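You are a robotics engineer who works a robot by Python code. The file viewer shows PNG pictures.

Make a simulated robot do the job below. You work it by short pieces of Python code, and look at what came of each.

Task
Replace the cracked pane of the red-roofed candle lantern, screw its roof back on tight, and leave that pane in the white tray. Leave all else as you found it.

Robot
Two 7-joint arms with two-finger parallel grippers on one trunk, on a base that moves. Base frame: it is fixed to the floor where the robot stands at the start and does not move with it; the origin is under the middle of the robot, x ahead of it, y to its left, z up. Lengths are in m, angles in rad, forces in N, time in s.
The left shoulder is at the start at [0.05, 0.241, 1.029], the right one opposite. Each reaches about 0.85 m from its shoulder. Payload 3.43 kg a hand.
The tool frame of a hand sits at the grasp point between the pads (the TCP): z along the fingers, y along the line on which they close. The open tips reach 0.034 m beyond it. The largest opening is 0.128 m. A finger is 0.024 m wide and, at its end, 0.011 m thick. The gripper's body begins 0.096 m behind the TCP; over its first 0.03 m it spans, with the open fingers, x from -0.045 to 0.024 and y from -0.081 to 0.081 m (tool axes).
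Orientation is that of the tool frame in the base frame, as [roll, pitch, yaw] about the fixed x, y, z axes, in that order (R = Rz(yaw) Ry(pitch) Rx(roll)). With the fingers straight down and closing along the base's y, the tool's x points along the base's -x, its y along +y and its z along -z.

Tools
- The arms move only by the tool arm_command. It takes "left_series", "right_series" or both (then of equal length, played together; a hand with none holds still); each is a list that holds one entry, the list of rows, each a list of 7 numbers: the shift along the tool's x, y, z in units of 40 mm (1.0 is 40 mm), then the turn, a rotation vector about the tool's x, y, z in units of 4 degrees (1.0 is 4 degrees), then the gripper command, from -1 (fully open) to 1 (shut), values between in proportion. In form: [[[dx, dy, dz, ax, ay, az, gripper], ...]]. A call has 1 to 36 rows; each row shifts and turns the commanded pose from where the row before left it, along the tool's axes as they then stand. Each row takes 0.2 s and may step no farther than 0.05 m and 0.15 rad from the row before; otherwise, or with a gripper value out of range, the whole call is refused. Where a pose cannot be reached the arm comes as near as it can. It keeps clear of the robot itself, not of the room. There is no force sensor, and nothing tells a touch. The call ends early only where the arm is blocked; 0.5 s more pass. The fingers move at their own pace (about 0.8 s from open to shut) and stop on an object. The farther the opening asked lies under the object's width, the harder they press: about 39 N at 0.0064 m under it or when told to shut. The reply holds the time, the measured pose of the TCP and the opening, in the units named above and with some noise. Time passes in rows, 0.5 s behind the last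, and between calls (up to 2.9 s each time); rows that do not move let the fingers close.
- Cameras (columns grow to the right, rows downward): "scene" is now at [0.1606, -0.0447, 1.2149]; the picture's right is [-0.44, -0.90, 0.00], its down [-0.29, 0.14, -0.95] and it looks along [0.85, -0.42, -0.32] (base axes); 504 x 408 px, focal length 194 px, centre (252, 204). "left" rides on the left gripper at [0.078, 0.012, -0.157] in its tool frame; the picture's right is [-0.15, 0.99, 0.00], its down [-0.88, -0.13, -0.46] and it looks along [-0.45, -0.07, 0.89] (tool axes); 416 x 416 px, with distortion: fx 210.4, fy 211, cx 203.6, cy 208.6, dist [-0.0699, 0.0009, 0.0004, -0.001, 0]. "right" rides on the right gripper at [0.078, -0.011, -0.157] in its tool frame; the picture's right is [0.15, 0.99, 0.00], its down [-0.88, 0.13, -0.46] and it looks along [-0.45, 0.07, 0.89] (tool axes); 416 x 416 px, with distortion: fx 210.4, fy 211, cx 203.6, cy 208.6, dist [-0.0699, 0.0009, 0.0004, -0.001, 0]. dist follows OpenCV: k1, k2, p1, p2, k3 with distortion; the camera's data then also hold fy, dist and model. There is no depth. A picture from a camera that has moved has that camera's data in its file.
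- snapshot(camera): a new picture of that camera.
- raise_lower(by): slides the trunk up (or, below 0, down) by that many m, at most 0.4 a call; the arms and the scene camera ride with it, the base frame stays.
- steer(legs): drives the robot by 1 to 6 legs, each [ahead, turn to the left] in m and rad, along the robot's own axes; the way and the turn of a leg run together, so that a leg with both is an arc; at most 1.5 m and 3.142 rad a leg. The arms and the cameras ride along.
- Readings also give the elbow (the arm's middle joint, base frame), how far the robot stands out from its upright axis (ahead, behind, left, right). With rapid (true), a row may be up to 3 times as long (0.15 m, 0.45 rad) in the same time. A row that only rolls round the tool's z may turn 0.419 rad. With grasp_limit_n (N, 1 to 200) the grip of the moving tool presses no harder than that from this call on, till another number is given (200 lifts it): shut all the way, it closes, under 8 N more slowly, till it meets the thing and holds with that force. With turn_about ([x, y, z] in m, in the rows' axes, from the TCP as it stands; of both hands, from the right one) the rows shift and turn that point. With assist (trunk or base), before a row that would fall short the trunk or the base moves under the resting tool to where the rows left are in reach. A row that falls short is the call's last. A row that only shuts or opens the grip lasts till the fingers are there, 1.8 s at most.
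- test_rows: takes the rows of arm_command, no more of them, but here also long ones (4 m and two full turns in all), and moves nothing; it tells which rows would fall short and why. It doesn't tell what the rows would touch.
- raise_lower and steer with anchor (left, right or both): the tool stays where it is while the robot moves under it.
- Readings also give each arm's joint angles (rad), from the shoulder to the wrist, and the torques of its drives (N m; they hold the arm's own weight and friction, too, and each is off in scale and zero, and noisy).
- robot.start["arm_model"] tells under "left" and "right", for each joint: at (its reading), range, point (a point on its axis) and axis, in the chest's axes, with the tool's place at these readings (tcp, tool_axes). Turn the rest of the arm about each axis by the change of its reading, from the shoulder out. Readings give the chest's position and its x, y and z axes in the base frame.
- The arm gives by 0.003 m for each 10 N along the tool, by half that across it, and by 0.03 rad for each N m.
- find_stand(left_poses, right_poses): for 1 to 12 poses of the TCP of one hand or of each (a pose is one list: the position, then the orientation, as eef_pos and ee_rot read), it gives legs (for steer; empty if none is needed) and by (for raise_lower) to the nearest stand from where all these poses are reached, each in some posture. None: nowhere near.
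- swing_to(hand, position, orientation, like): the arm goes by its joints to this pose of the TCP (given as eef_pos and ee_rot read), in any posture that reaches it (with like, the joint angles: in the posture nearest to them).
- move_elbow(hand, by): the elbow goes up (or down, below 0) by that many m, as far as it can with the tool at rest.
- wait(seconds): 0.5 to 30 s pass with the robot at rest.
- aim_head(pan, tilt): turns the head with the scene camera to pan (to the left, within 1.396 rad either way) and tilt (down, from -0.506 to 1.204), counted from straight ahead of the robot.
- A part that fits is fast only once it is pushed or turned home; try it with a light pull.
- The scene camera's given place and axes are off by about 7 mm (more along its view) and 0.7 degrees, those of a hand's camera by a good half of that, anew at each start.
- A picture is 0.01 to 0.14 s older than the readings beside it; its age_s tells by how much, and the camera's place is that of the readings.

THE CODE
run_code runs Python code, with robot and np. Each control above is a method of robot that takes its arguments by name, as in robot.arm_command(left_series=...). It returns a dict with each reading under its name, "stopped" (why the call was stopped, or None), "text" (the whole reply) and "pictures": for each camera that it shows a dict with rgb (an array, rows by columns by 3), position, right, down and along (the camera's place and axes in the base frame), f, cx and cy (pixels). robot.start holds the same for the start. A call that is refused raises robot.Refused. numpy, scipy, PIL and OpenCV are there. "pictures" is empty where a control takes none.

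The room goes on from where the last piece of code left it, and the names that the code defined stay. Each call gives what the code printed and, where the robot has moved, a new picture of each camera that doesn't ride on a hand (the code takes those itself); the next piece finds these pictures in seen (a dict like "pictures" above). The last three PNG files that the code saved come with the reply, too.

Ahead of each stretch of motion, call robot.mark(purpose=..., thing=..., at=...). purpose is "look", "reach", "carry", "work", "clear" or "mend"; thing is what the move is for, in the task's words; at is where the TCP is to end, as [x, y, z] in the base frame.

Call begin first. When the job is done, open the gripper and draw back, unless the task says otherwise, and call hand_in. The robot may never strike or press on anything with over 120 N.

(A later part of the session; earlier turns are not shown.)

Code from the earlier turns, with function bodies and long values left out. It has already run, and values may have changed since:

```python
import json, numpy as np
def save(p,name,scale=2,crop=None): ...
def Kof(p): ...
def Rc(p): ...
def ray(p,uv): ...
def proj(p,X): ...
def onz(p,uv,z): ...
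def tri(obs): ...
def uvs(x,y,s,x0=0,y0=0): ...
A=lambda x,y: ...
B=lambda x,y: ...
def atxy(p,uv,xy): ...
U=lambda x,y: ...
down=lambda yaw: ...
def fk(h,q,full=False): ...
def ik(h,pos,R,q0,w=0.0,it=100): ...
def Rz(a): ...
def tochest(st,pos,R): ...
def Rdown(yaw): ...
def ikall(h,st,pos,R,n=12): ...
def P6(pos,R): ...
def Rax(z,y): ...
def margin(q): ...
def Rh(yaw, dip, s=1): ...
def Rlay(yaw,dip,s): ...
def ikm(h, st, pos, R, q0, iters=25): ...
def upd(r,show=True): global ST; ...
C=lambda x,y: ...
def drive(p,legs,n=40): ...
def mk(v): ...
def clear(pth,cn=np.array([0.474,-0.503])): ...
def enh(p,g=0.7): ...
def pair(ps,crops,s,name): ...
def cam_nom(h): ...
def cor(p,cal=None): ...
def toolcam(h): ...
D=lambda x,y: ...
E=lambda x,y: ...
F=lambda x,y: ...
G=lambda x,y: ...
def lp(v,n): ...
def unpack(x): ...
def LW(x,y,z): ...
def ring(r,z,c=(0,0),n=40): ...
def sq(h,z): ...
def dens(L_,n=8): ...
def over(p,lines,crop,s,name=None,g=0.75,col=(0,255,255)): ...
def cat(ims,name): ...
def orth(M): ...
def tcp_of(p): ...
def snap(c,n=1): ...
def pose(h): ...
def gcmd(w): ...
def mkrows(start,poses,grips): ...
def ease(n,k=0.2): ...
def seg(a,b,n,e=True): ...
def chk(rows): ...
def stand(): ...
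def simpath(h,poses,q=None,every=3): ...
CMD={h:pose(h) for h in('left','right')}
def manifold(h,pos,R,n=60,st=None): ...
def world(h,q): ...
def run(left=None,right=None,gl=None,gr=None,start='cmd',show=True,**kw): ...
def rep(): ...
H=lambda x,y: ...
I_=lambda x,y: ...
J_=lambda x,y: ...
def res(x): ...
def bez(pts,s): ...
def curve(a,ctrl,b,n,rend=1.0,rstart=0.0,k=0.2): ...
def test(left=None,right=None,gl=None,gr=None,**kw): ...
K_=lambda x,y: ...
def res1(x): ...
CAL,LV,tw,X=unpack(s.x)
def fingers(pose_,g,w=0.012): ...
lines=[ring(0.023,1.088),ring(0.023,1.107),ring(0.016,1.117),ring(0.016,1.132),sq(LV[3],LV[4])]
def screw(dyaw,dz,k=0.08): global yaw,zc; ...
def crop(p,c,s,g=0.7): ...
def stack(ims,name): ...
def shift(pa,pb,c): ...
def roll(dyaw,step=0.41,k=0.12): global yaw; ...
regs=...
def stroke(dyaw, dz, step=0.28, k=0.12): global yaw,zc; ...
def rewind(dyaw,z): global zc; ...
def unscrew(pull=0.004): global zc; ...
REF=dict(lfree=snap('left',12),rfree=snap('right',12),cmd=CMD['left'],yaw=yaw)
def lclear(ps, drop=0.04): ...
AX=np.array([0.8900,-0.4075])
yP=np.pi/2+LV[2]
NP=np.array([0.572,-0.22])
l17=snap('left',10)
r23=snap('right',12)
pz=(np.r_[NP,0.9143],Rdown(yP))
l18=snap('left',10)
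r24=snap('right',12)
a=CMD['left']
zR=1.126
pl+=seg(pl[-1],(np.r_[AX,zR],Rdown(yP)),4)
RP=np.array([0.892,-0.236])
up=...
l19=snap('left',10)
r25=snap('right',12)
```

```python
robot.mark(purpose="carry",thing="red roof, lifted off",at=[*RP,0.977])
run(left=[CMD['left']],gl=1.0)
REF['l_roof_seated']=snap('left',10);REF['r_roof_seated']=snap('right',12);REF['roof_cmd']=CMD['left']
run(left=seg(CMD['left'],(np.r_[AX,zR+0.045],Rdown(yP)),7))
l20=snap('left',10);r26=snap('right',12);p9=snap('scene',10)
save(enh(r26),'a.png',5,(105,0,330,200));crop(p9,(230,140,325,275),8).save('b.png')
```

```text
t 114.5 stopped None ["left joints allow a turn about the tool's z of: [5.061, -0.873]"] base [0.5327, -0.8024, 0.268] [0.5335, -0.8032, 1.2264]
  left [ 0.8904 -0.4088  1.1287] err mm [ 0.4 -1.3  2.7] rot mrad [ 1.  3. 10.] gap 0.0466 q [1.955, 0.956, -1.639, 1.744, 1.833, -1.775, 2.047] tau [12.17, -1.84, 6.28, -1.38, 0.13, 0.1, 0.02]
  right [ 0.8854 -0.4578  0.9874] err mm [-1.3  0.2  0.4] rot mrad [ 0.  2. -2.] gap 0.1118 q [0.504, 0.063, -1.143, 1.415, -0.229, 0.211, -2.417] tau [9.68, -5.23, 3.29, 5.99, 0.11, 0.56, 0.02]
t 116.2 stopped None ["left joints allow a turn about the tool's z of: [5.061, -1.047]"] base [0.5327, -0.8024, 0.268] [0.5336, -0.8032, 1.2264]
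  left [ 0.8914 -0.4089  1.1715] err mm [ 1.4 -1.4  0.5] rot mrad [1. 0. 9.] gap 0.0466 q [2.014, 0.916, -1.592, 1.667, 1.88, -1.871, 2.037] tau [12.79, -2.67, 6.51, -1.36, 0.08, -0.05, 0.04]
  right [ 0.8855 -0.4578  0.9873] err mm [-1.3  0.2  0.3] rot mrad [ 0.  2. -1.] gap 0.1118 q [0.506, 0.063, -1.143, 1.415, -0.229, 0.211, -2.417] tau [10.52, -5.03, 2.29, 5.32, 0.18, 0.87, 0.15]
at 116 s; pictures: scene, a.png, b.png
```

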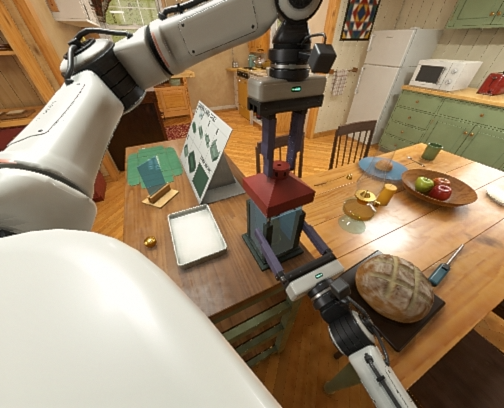

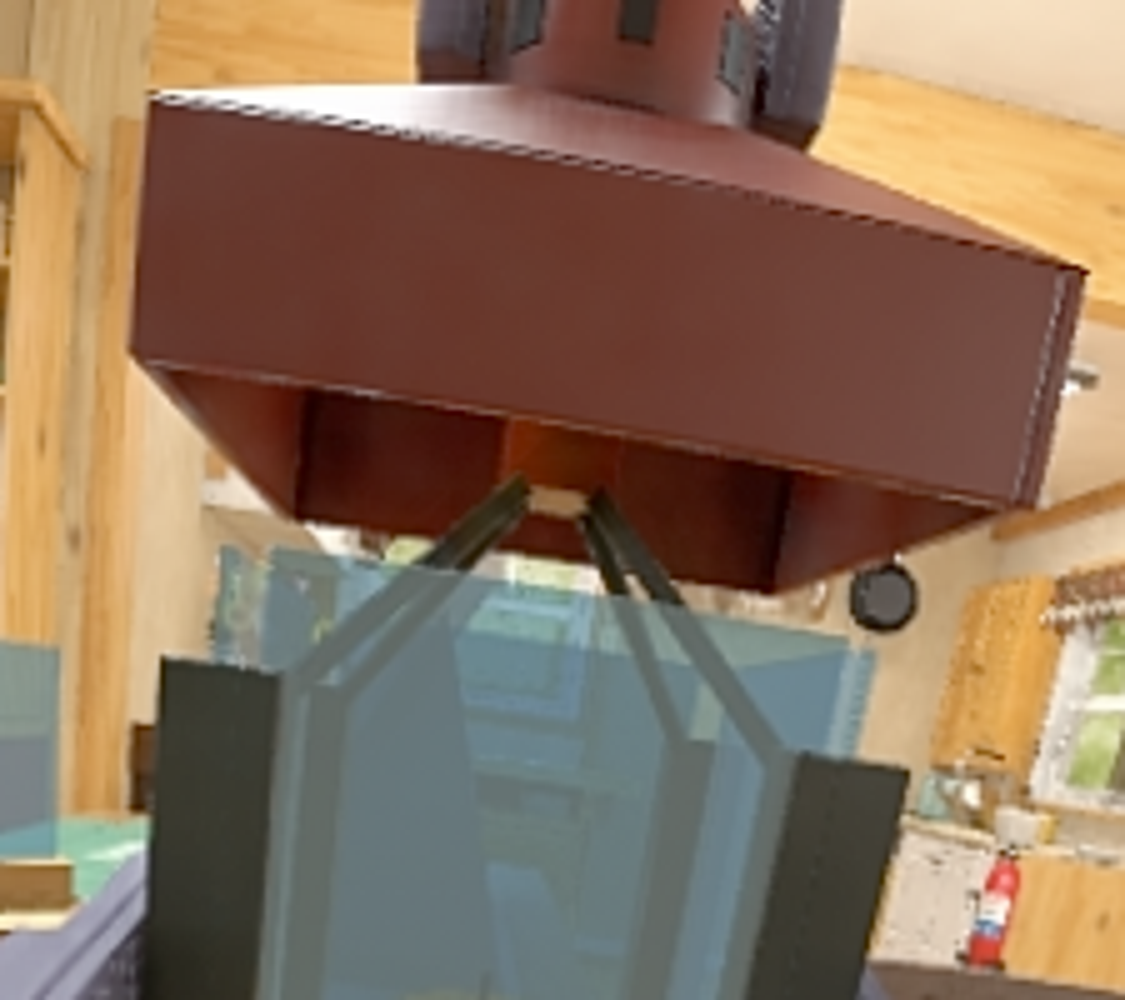

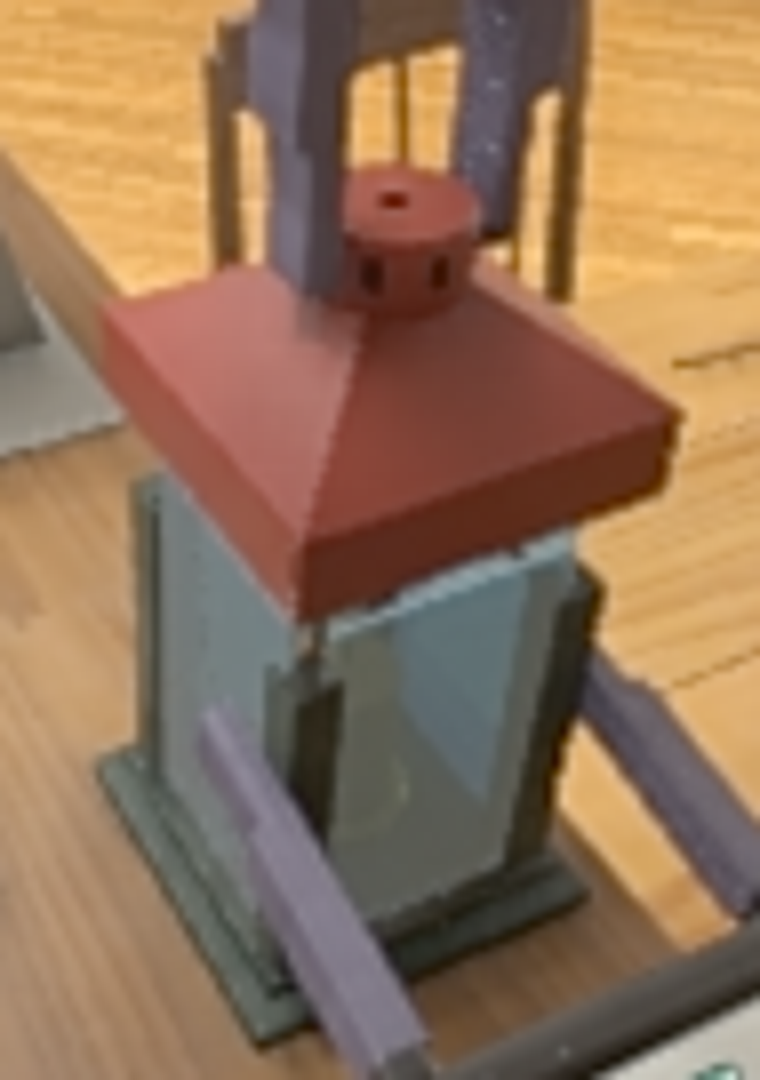

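```python
REF['r_roof45']=r26;REF['l_roof45']=l20
run(left=seg(CMD['left'],(np.r_[AX,1.243],Rdown(yP)),7))
l21=snap('left',10);r27=snap('right',16);p10=snap('scene',12)
REF['r_rooftop']=r27;REF['l_rooftop']=l21;REF['s_rooftop']=p10
save(enh(r27),'a.png',5,(105,0,330,200));crop(p10,(230,110,325,275),7).save('b.png')
```

```text
t 117.9 stopped None ["left joints allow a turn about the tool's z of: [4.887, -1.047]"] base [0.5327, -0.8024, 0.268] [0.535, -0.8036, 1.2278]
  left [ 0.8909 -0.4083  1.2442] err mm [ 0.9 -0.8  1.2] rot mrad [-1.  2. 10.] gap 0.0466 q [2.258, 0.819, -1.752, 1.496, 2.021, -1.927, 1.958] tau [12.83, -3.55, 6.17, -2.77, -0.01, -0.04, -0.08]
  right [ 0.8855 -0.4578  0.9873] err mm [-1.3  0.2  0.3] rot mrad [ 1.  2. -1.] gap 0.1118 q [0.504, 0.063, -1.143, 1.412, -0.229, 0.215, -2.419] tau [9.13, -5.15, 3.18, 6.15, 0.04, 0.51, -0.08]
at 118 s; pictures: scene, a.png, b.png
```

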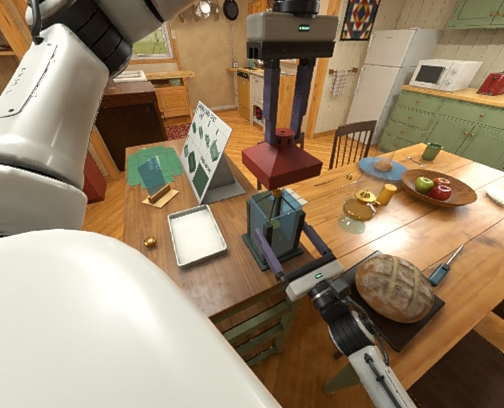

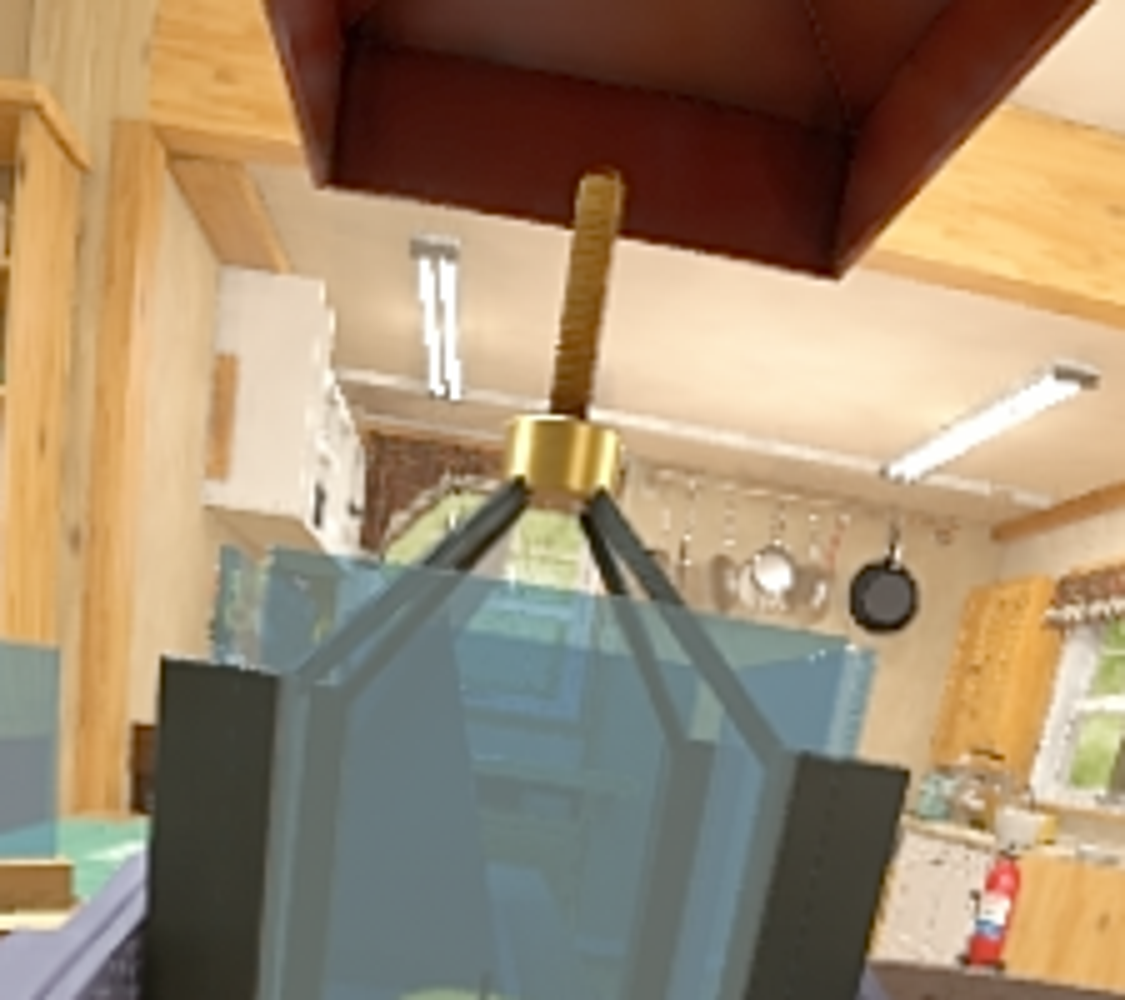

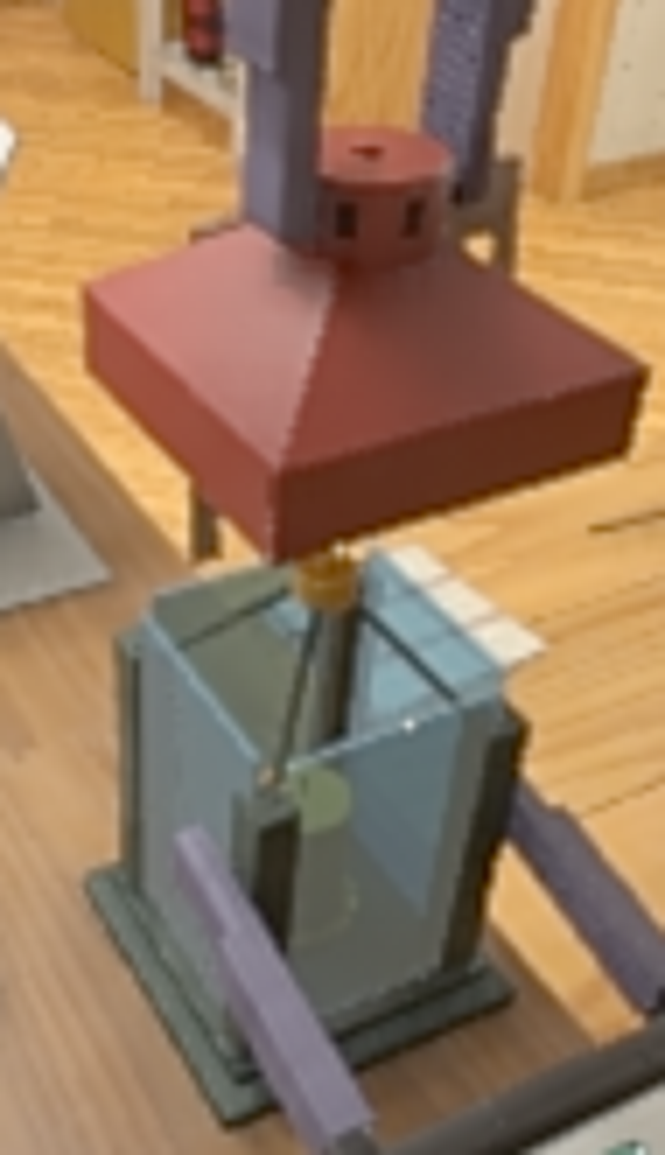

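```python
a=CMD['left']
pl=curve(a,[np.r_[AX+[0,0.09],1.25],np.r_[RP,1.25],np.r_[RP,1.22],np.r_[RP,1.12]],(np.r_[RP,0.984],Rdown(yP)),21)
pl+=seg(pl[-1],(np.r_[RP,0.975],Rdown(yP)),3,False)
for p,R in pl: print((p-np.r_[AX,0.0983]).round(3),end=' ')
t=test(left=pl)
if 'every row' in t['text']:
    run(left=pl)
    l22=snap('left',10);p11=snap('scene',10);r28=snap('right',12)
    save(enh(l22),'a.png',2.5);crop(p11,(180,130,325,275),7).save('b.png')
```

```text
[0.    0.006 1.145] [0.    0.017 1.146] [0.    0.033 1.147] [0.    0.055 1.148] [0.    0.077 1.147] [0.001 0.099 1.145] [0.001 0.12  1.14 ] [0.001 0.139 1.13 ] [0.002 0.153 1.114] [0.002 0.162 1.093] [0.002 0.166 1.072] [0.002 0.169 1.05 ] [0.002 0.17  1.028] [0.002 0.171 1.006] [0.002 0.171 0.984] [0.002 0.171 0.963] [0.002 0.171 0.941] [0.002 0.171 0.919] [0.002 0.171 0.903] [0.002 0.171 0.892] [0.002 0.172 0.886] [0.002 0.172 0.883] [0.002 0.172 0.88 ] [0.002 0.172 0.877] left (24, np.float64(0.0219), np.float64(0.0))
every row is in reach
t 122.9 stopped None ["left joints allow a turn about the tool's z of: [4.363, -1.571]"] base [0.5327, -0.8024, 0.268] [0.5337, -0.8028, 1.2288]
  left [ 0.8918 -0.2367  0.9784] err mm [-0.2 -0.7  3.4] rot mrad [ 1.  2. 11.] gap 0.0466 q [1.885, 1.086, -2.073, 1.4, 1.752, -1.381, 1.503] tau [11.1, -3.02, 6.07, -1.08, 0.16, 0.28, -0.01]
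  right [ 0.8854 -0.4578  0.9873] err mm [-1.3  0.2  0.3] rot mrad [ 0.  2. -2.] gap 0.1118 q [0.503, 0.061, -1.141, 1.41, -0.23, 0.216, -2.421] tau [8.2, -5.87, 3.57, 6.0, 0.04, 0.76, -0.07]
at 123 s; pictures: scene, a.png, b.png
```

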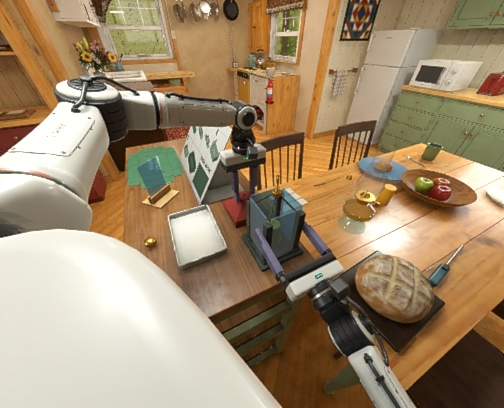

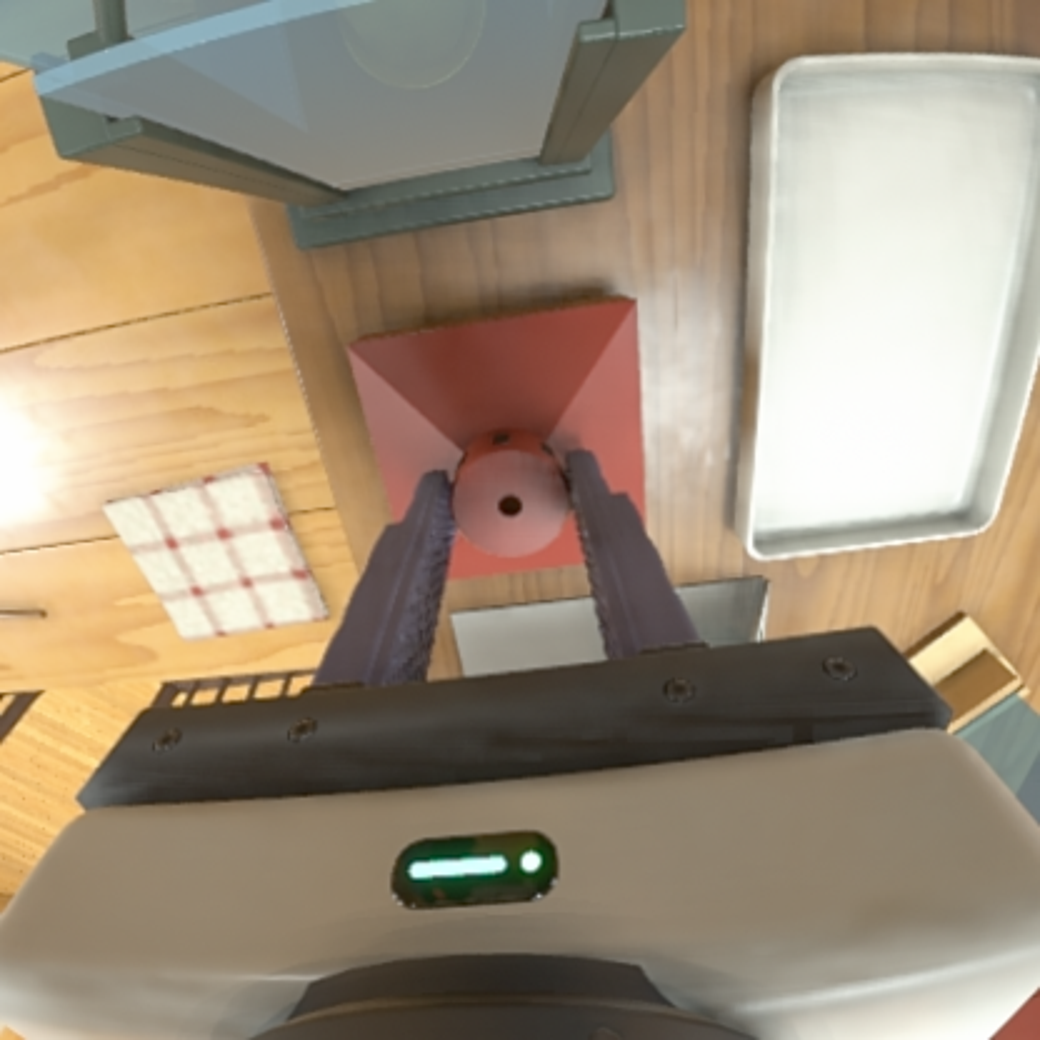

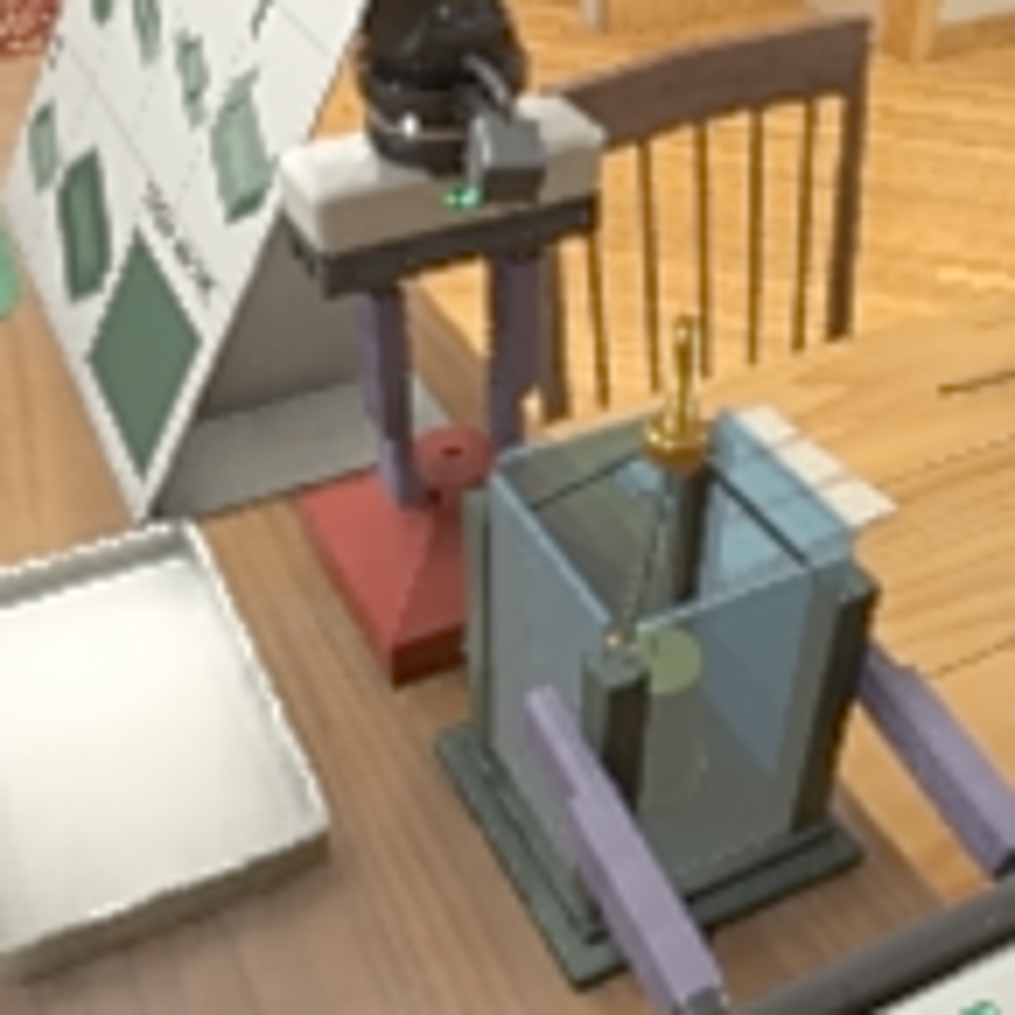

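```python
r28=snap('right',24);l22=snap('left',16)
crop(r28,(125,95,205,165),14,0.6).save('a.png');crop(r28,(225,110,305,175),14,0.6).save('b.png');crop(l22,(0,0,290,110),4,0.65).save('c.png')
```

```text
at 123 s; pictures: a.png, b.png, c.png
```

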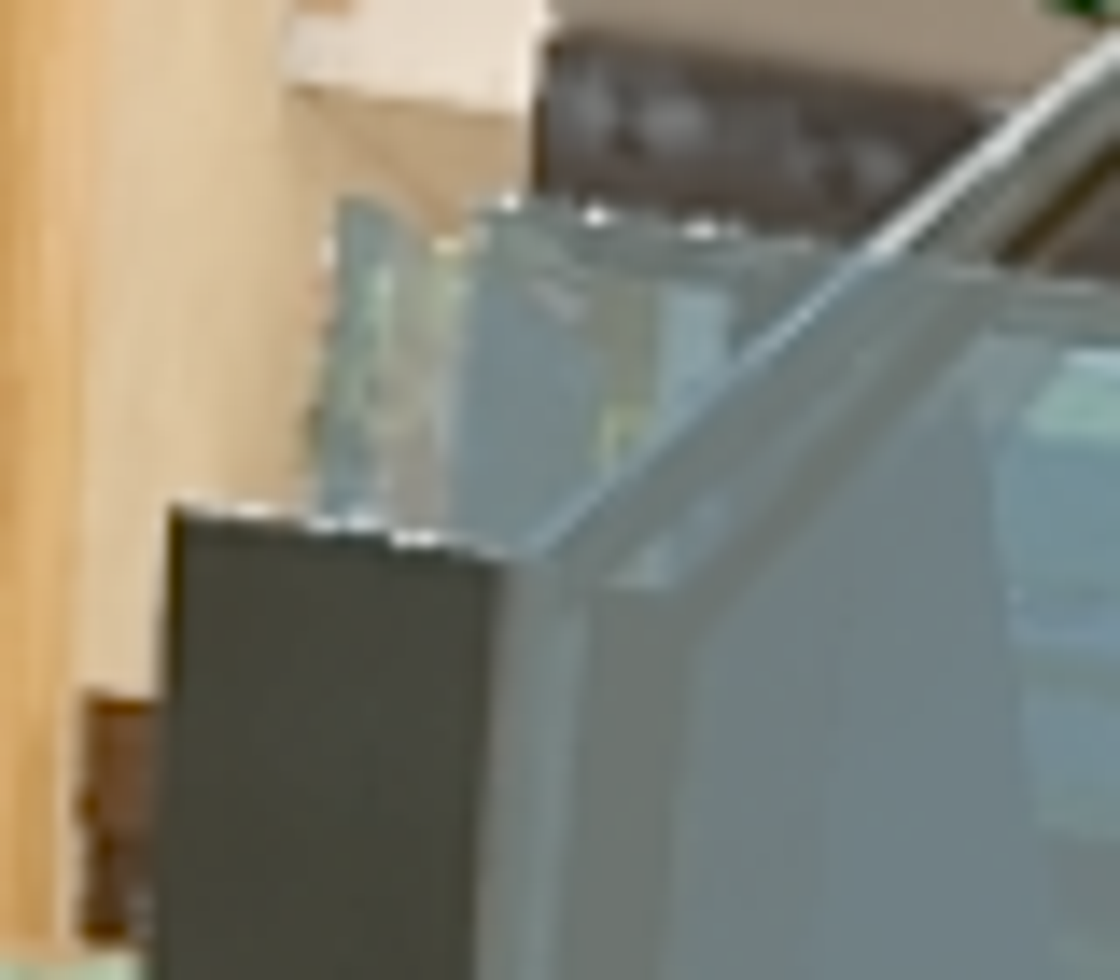

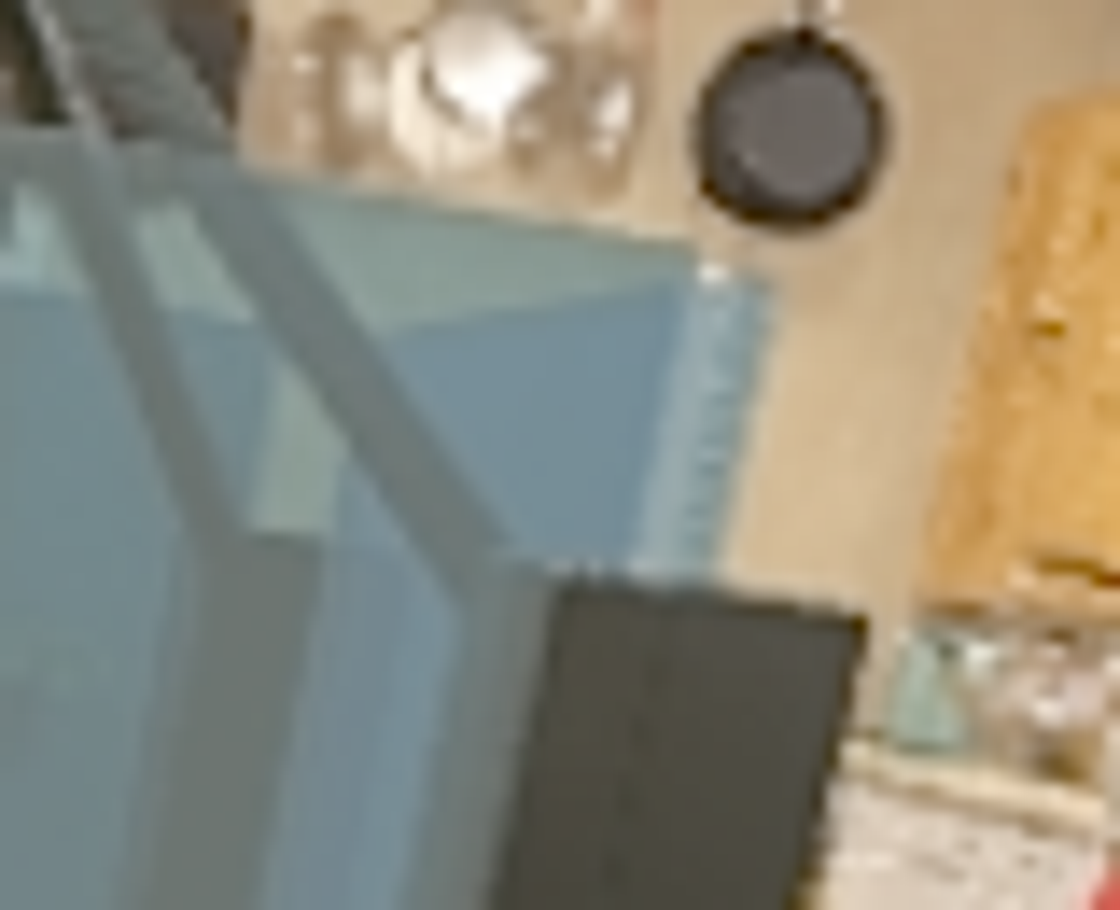

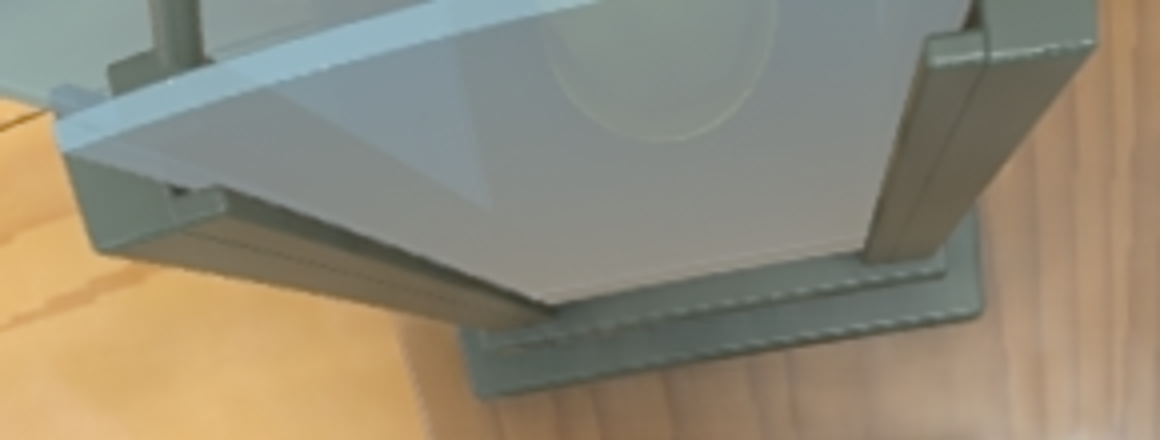

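```python
def toL(X): return Rz(-LV[2])@(np.array(X)-np.r_[LV[:2],0])
def onL(p,uv,ax,val):
    o,v=ray(cor(p),uv); o=toL(o); v=Rz(-LV[2])@v; return o+v*(val-o[ax])/v[ax]
a_=lambda x,y: uvs(x,y,14,125,95); b_=lambda x,y: uvs(x,y,14,225,110); c_=lambda x,y: uvs(x,y,4)
for n,uv in dict(postL_out=a_(172,507),postL_in=a_(502,558),postR_in=b_(555,578),postR_out=b_(872,615),seamR=b_(665,590)).items(): print(n,onL(r28,uv,1,-0.0555))
for n,uv in dict(nearpane_L=a_(478,200),nearpane_R=b_(697,243)).items(): print(n,onL(r28,uv,1,-0.051))
for n,uv in dict(xm_out=a_(340,198),xm_in=a_(382,203),xm_out_low=a_(318,515),xp_out=b_(778,283),xp_in=b_(732,278),xp_out_low=b_(718,585)).items(): print(n,onL(r28,uv,1,-0.044))
for n,uv in dict(post_pp=c_(97,256),lip_pp=c_(230,208),lip_pp_in=c_(222,187),groove_pp=c_(168,192),post_mp=c_(1098,45),lip_mp=c_(927,70),lip_mp_in=c_(926,36),groove_mp=c_(982,28)).items(): print(n,onL(l22,uv,2,1.039))
for n,uv in dict(pane_out=c_(63,155),pane_in=c_(54,122)).items(): print(n,onL(l22,uv,2,1.056))
for n,uv in dict(b1=c_(482,398),b2=c_(985,315),s1=c_(487,352),s2=c_(946,272),pf=c_(865,262)).items(): print(n,onL(l22,uv,2,0.89))
print('stud tip',onL(r28,uvs(601,168,5,105,0),1,0),'hub',onL(r28,uvs(567,412,5,105,0),1,-0.01),onL(r28,uvs(560,487,5,105,0),1,-0.01))
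```

```text
postL_out [-0.0547 -0.0555  1.0373]
postL_in [-0.038  -0.0555  1.037 ]
postR_in [ 0.0375 -0.0555  1.0365]
postR_out [ 0.0548 -0.0555  1.0372]
seamR [ 0.0435 -0.0555  1.0368]
nearpane_L [-0.0416 -0.051   1.0541]
nearpane_R [ 0.0428 -0.051   1.0544]
xm_out [-0.0501 -0.044   1.0541]
xm_in [-0.0479 -0.044   1.0541]
xm_out_low [-0.05  -0.044  1.038]
xp_out [ 0.0501 -0.044   1.054 ]
xp_in [ 0.0475 -0.044   1.0538]
xp_out_low [ 0.0504 -0.044   1.0376]
post_pp [0.0526 0.0592 1.039 ]
lip_pp [0.0358 0.0584 1.039 ]
lip_pp_in [0.0359 0.0563 1.039 ]
groove_pp [0.0421 0.0553 1.039 ]
post_mp [-0.0535  0.0585  1.039 ]
lip_mp [-0.0367  0.0588  1.039 ]
lip_mp_in [-0.0369  0.056   1.039 ]
groove_mp [-0.0423  0.0559  1.039 ]
pane_out [0.0402 0.0555 1.056 ]
pane_in [0.0401 0.0527 1.056 ]
b1 [0.0674 0.0711 0.89  ]
b2 [-0.0683  0.0709  0.89  ]
s1 [0.0628 0.0604 0.89  ]
s2 [-0.0591  0.0598  0.89  ]
pf [-0.0388  0.0549  0.89  ]
stud tip [-0.0003  0.      1.1313] hub [-0.0007 -0.01    1.0881] [ 0.     -0.01    1.0759]
at 123 s; pictures: none, as the robot has not moved
```

```python
REF['roof_table_cmd']=CMD['left'];REF['l_roof_table']=l22
a=CMD['left']; PP=LW(-0.050,0,0)[:2]+np.array([-0.0004,0.0006]); zP=1.057
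pl=[a]+curve(a,[np.r_[RP,1.08],np.r_[RP,1.12],[0.84,-0.29,1.15],np.r_[PP,1.15]],(np.r_[PP,1.103],Rdown(yP)),19)
for p,R in pl: print(toL(p-[0,0,0.034]).round(3),end=' ')
t=test(left=pl+seg(pl[-1],(np.r_[PP,zP],Rdown(yP)),2)+seg((np.r_[PP,zP],Rdown(yP)),(np.r_[PP,1.215],Rdown(yP)),5))
gl=[gcmd(0.064)]*6+[gcmd(0.016)]*(len(pl)-6)
if 'every row' in t['text']:
    robot.mark(purpose="reach",thing="cracked pane",at=[*PP,zP])
    run(left=pl,gl=gl)
    l23=snap('left',16);r29=snap('right',16);p12=snap('scene',10)
    crop(l23,(110,110,290,270),6).save('a.png');crop(r29,(115,50,245,170),8).save('b.png');crop(p12,(205,130,325,275),7).save('c.png')
```

```text
[-0.009  0.172  0.941] [-0.009  0.172  0.946] [-0.009  0.172  0.957] [-0.01   0.172  0.972] [-0.01   0.171  0.991] [-0.011  0.17   1.01 ] [-0.013  0.167  1.028] [-0.016  0.161  1.046] [-0.02   0.153  1.063] [-0.025  0.141  1.076] [-0.031  0.126  1.087] [-0.036  0.109  1.094] [-0.041  0.091  1.099] [-0.044  0.073  1.101] [-0.047  0.054  1.101] [-0.049  0.036  1.099] [-0.05   0.018  1.093] [-0.051  0.006  1.083] [-0.05   0.001  1.074] [-0.05   0.001  1.069] left (27, np.float64(0.0367), np.float64(0.0))
every row is in reach
t 127.7 stopped None ["left joints allow a turn about the tool's z of: [5.061, -0.873]"] base [0.5327, -0.8024, 0.268] [0.5335, -0.8031, 1.2292]
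  left [ 0.8386 -0.4062  1.1053] err mm [-1.  -2.1  2.3] rot mrad [-3. -0. 10.] gap 0.0156 q [2.204, 1.096, -1.958, 1.963, 1.897, -1.635, 2.066] tau [10.37, -3.38, 5.92, -1.55, 0.04, 0.03, 0.06]
  right [ 0.8855 -0.4578  0.9874] err mm [-1.2  0.2  0.4] rot mrad [ 0.  2. -1.] gap 0.1118 q [0.504, 0.063, -1.143, 1.412, -0.229, 0.215, -2.419] tau [9.06, -5.6, 3.1, 5.68, 0.09, 1.1, -0.04]
at 128 s; pictures: scene, a.png, b.png, c.png
```

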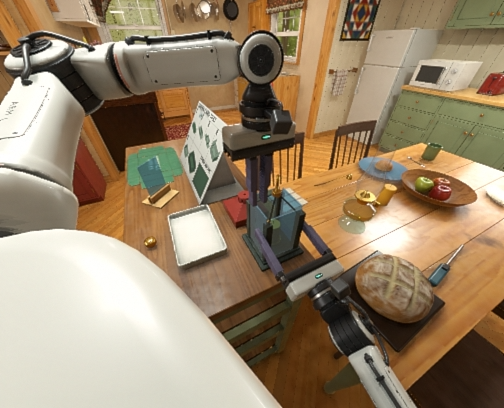

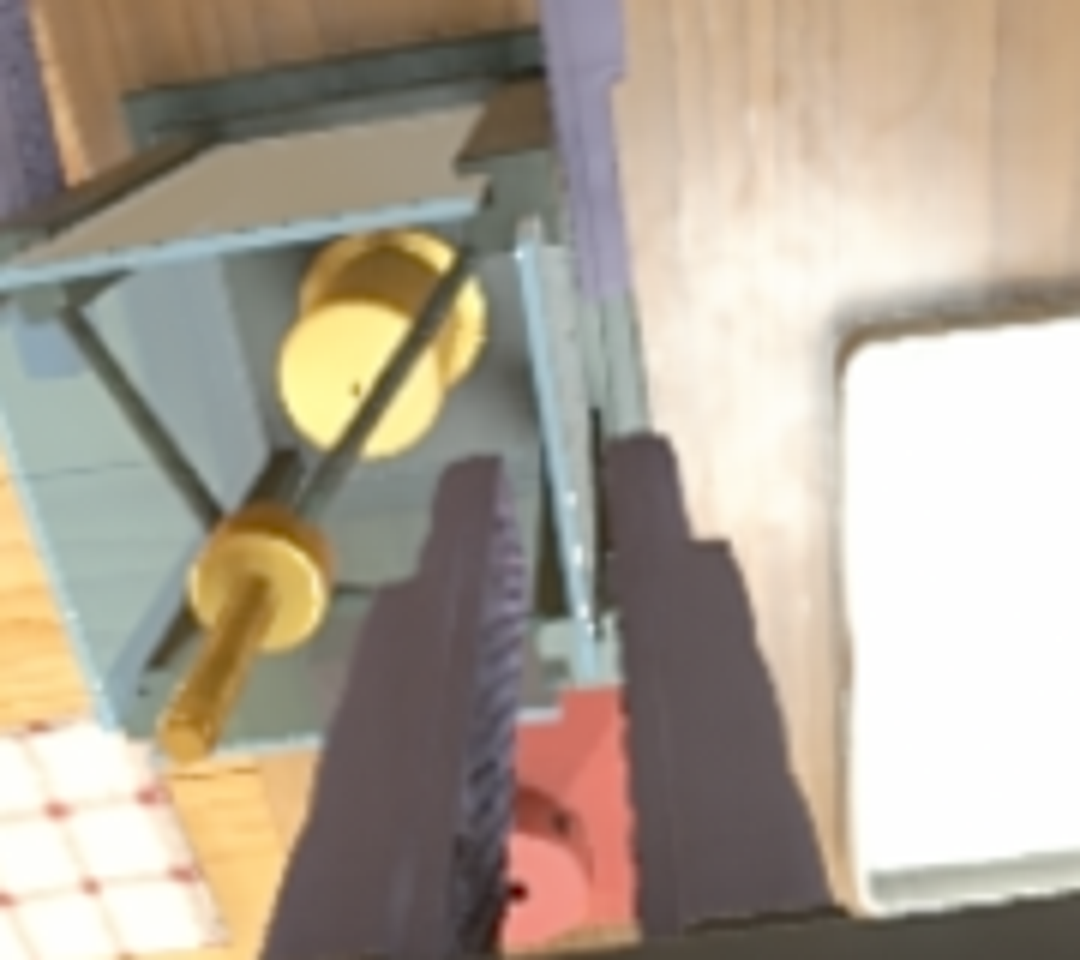

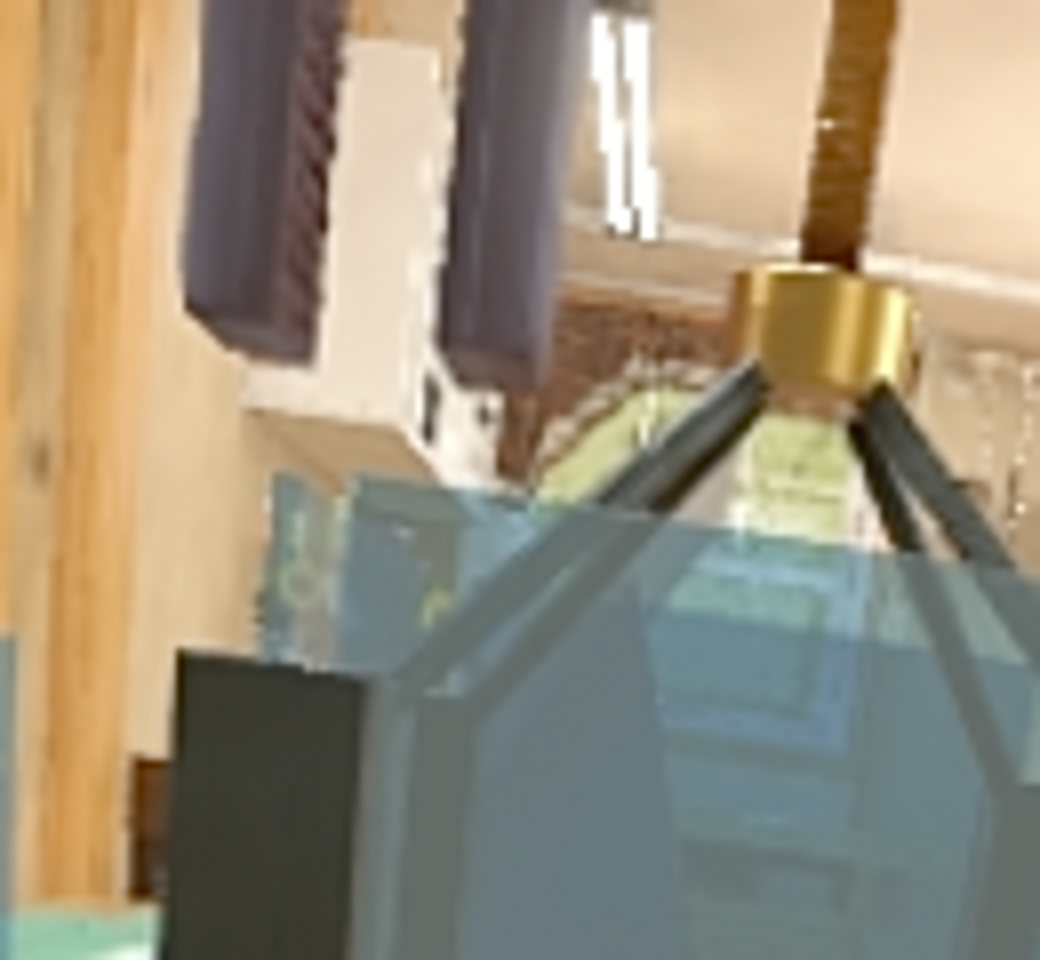

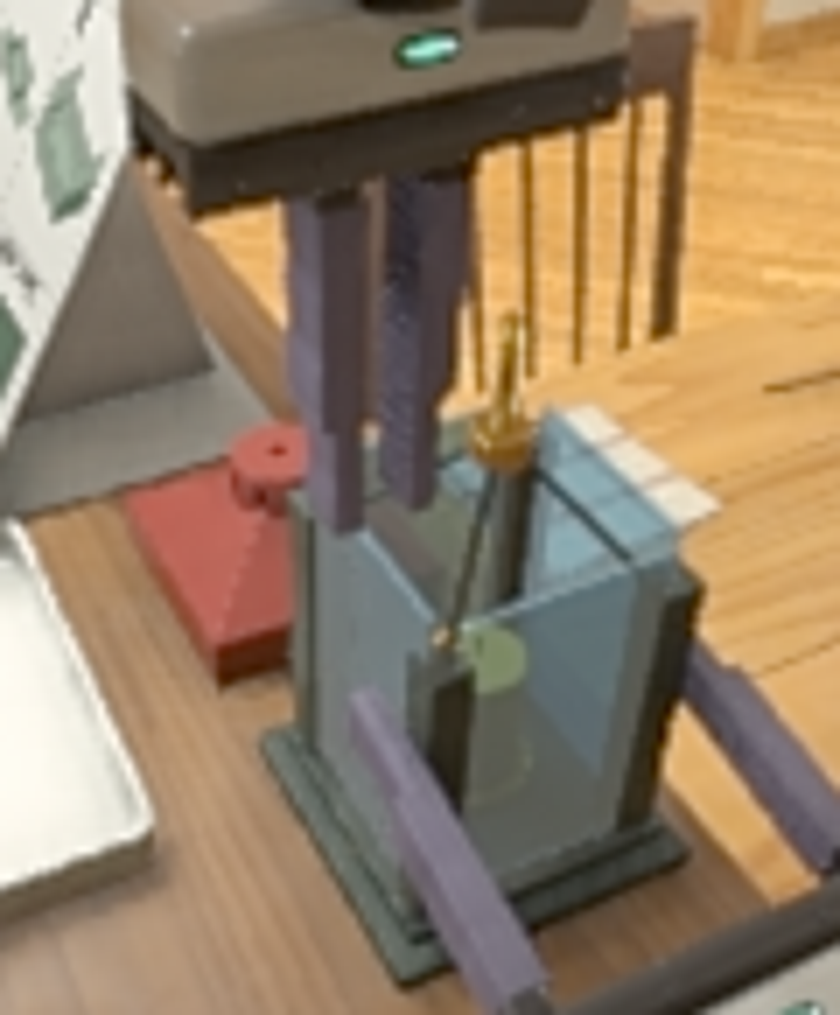

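```python
m_=lambda x,y: uvs(x,y,6,110,110)
n1=onL(l23,m_(522,246),2,1.0545);n2=onL(l23,m_(587,686),2,1.0545)
tp,tR=tcp_of(l23)
print(n1,n2,np.linalg.norm(n1-n2),'tcp',toL(tp),'dir',np.arctan2(*(n2-n1)[:2]),'tool x',Rz(-LV[2])@tR[:,0])
print('stud',onL(l23,m_(187,733),2,1.129),'near pane end',onL(l23,m_(481,205),2,1.0545),'far pane end',onL(l23,m_(563,714),2,1.0545))
print('post',[onL(l23,m_(*uv),2,1.037) for uv in[(458,165),(553,146),(490,177),(530,215),(622,683),(540,622),(612,612)]])
f_=lambda x,y: uvs(x,y,8,115,50)
print('finger inner faces from right cam',onL(r29,f_(318,362),1,0.010),onL(r29,f_(442,345),1,-0.013))
def panel(x,y0,y1,z0,z1,t=0.003):
    return [[LW(x+s*t/2,y0,z0),LW(x+s*t/2,y0,z1),LW(x+s*t/2,y1,z1),LW(x+s*t/2,y1,z0),LW(x+s*t/2,y0,z0)] for s in(-1,1)]
over(r29,fingers((tp,tR),0.0156),(115,50,245,170),8,'b.png');crop(l23,(175,125,230,240),10,0.6).save('a.png')
```

```text
[-0.05   -0.0421  1.0545] [-0.0494  0.0438  1.0545] 0.0859505243711756 tcp [-0.0513 -0.0016  1.1053] dir 0.006465949605201876 tool x [ 0.0101 -0.9999  0.0026]
stud [-0.0016 -0.0009  1.129 ] near pane end [-0.0444 -0.0497  1.0545] far pane end [-0.0439  0.0496  1.0545]
post [array([-0.0399, -0.0543,  1.037 ]), array([-0.0569, -0.0551,  1.037 ]), array([-0.0451, -0.0514,  1.037 ]), array([-0.0511, -0.0439,  1.037 ]), array([-0.0557,  0.0546,  1.037 ]), array([-0.0406,  0.0377,  1.037 ]), array([-0.0557,  0.0375,  1.037 ])]
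finger inner faces from right cam [-0.0584  0.01    1.0734] [-0.0404 -0.013   1.0729]
at 128 s; pictures: b.png, a.png
```

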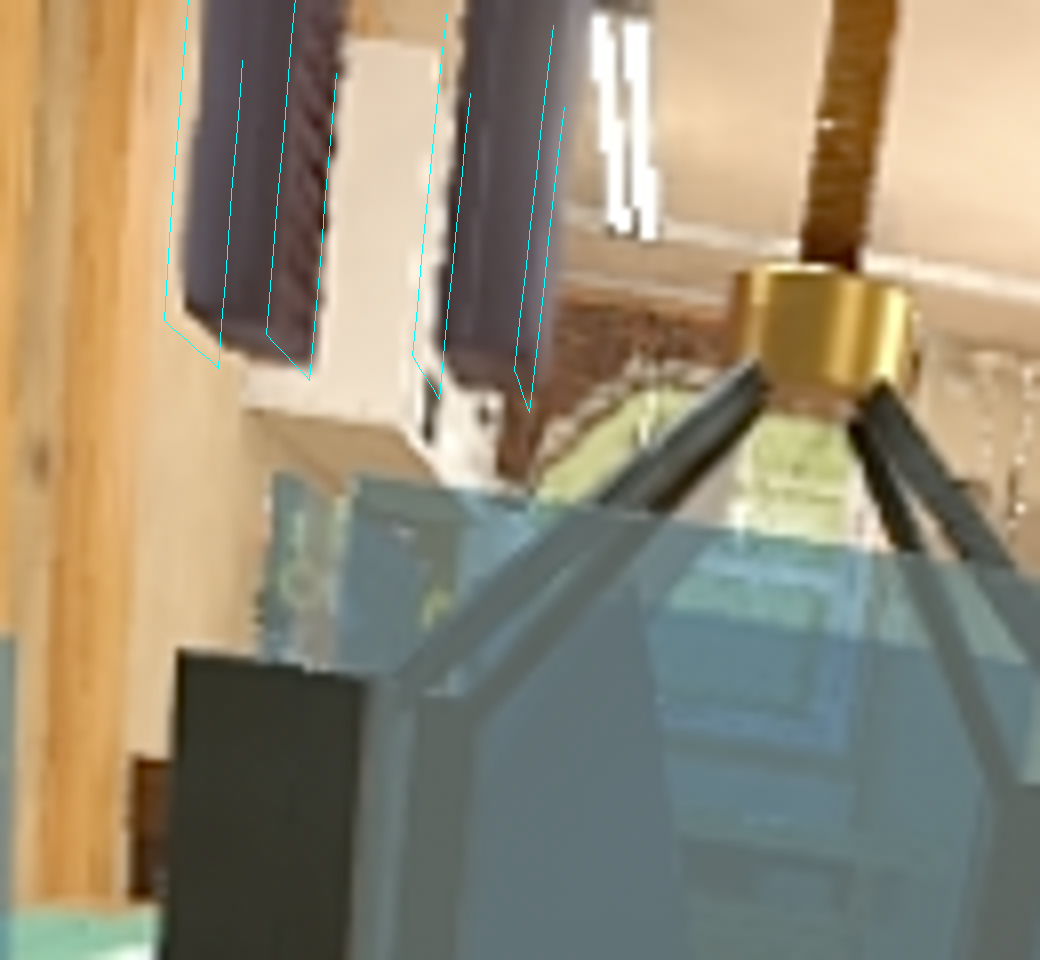

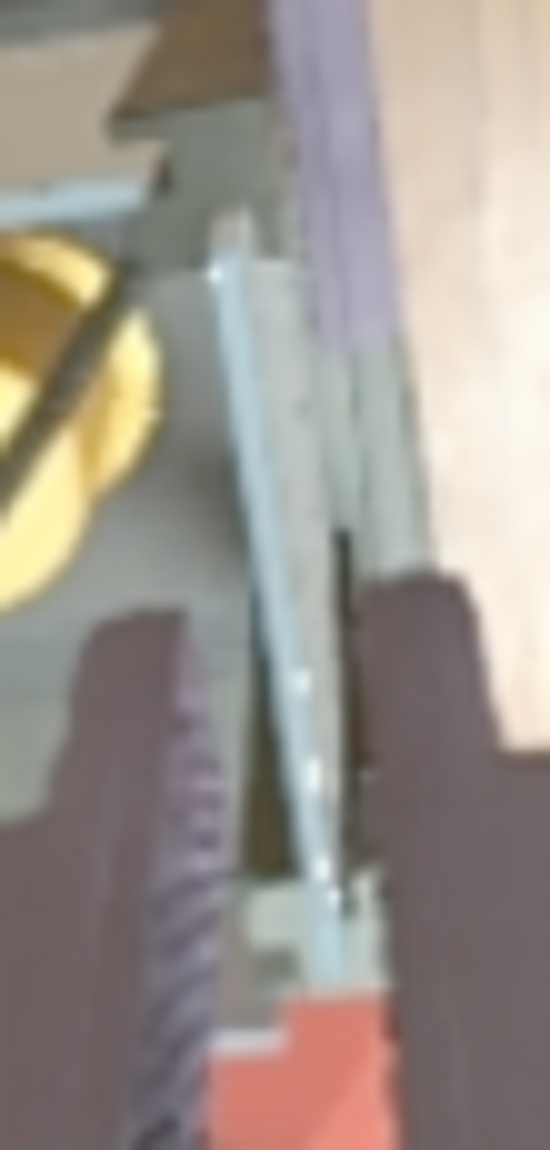

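```python
PP=PP+np.array([0.0011,0.0020]); yP2=yP-0.013; zP=1.0555
pl=seg(CMD['left'],(np.r_[PP,zP],Rdown(yP2)),6)
run(left=pl)
l24=snap('left',16);r30=snap('right',16)
run(left=[CMD['left']],gl=1.0)
l25=snap('left',24);r31=snap('right',24)
REF['l_old_seated']=l25;REF['r_old_seated']=r31;REF['pane_cmd']=CMD['left']
cat([crop(l24,(165,120,245,290),6,0.6),crop(l25,(165,120,245,290),6,0.6)],'a.png');cat([crop(r30,(125,80,195,180),8),crop(r31,(125,80,195,180),8)],'b.png')
print(shift(r29,r31,regs['candle']),shift(r29,r31,(200,78,235,105)))
```

```text
t 129.3 stopped None ["left joints allow a turn about the tool's z of: [5.061, -0.873]"] base [0.5327, -0.8024, 0.268] [0.5335, -0.8031, 1.2294]
  left [ 0.8416 -0.4022  1.0556] err mm [ 0.9 -0.1  0.1] rot mrad [-3. -0.  5.] gap 0.0156 q [2.131, 1.114, -2.023, 2.0, 1.812, -1.527, 2.051] tau [10.08, -2.86, 6.47, -1.34, 0.05, 0.1, 0.04]
  right [ 0.8855 -0.4578  0.9874] err mm [-1.2  0.2  0.4] rot mrad [ 1.  2. -1.] gap 0.1118 q [0.503, 0.063, -1.141, 1.412, -0.23, 0.216, -2.419] tau [9.37, -5.48, 3.02, 5.77, 0.08, 0.95, -0.02]
t 130.1 stopped None ["left joints allow a turn about the tool's z of: [5.061, -0.873]"] base [0.5327, -0.8024, 0.268] [0.5335, -0.8032, 1.2294]
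  left [ 0.8418 -0.4043  1.0585] err mm [ 1.2 -2.2  3. ] rot mrad [-5. -0.  5.] gap 0.0023 q [2.133, 1.114, -2.021, 2.0, 1.813, -1.529, 2.051] tau [10.39, -3.71, 6.36, -1.71, 0.13, 0.05, 0.02]
  right [ 0.8855 -0.4578  0.9874] err mm [-1.3  0.2  0.4] rot mrad [ 0.  2. -2.] gap 0.1118 q [0.503, 0.063, -1.143, 1.412, -0.23, 0.215, -2.419] tau [7.77, -6.11, 3.85, 6.1, -0.16, 0.85, -0.4]
(array([ 0.03, -0.12]), 0.998) (array([-0.01, -0.07]), 0.987)
at 130 s; pictures: scene, a.png, b.png
```

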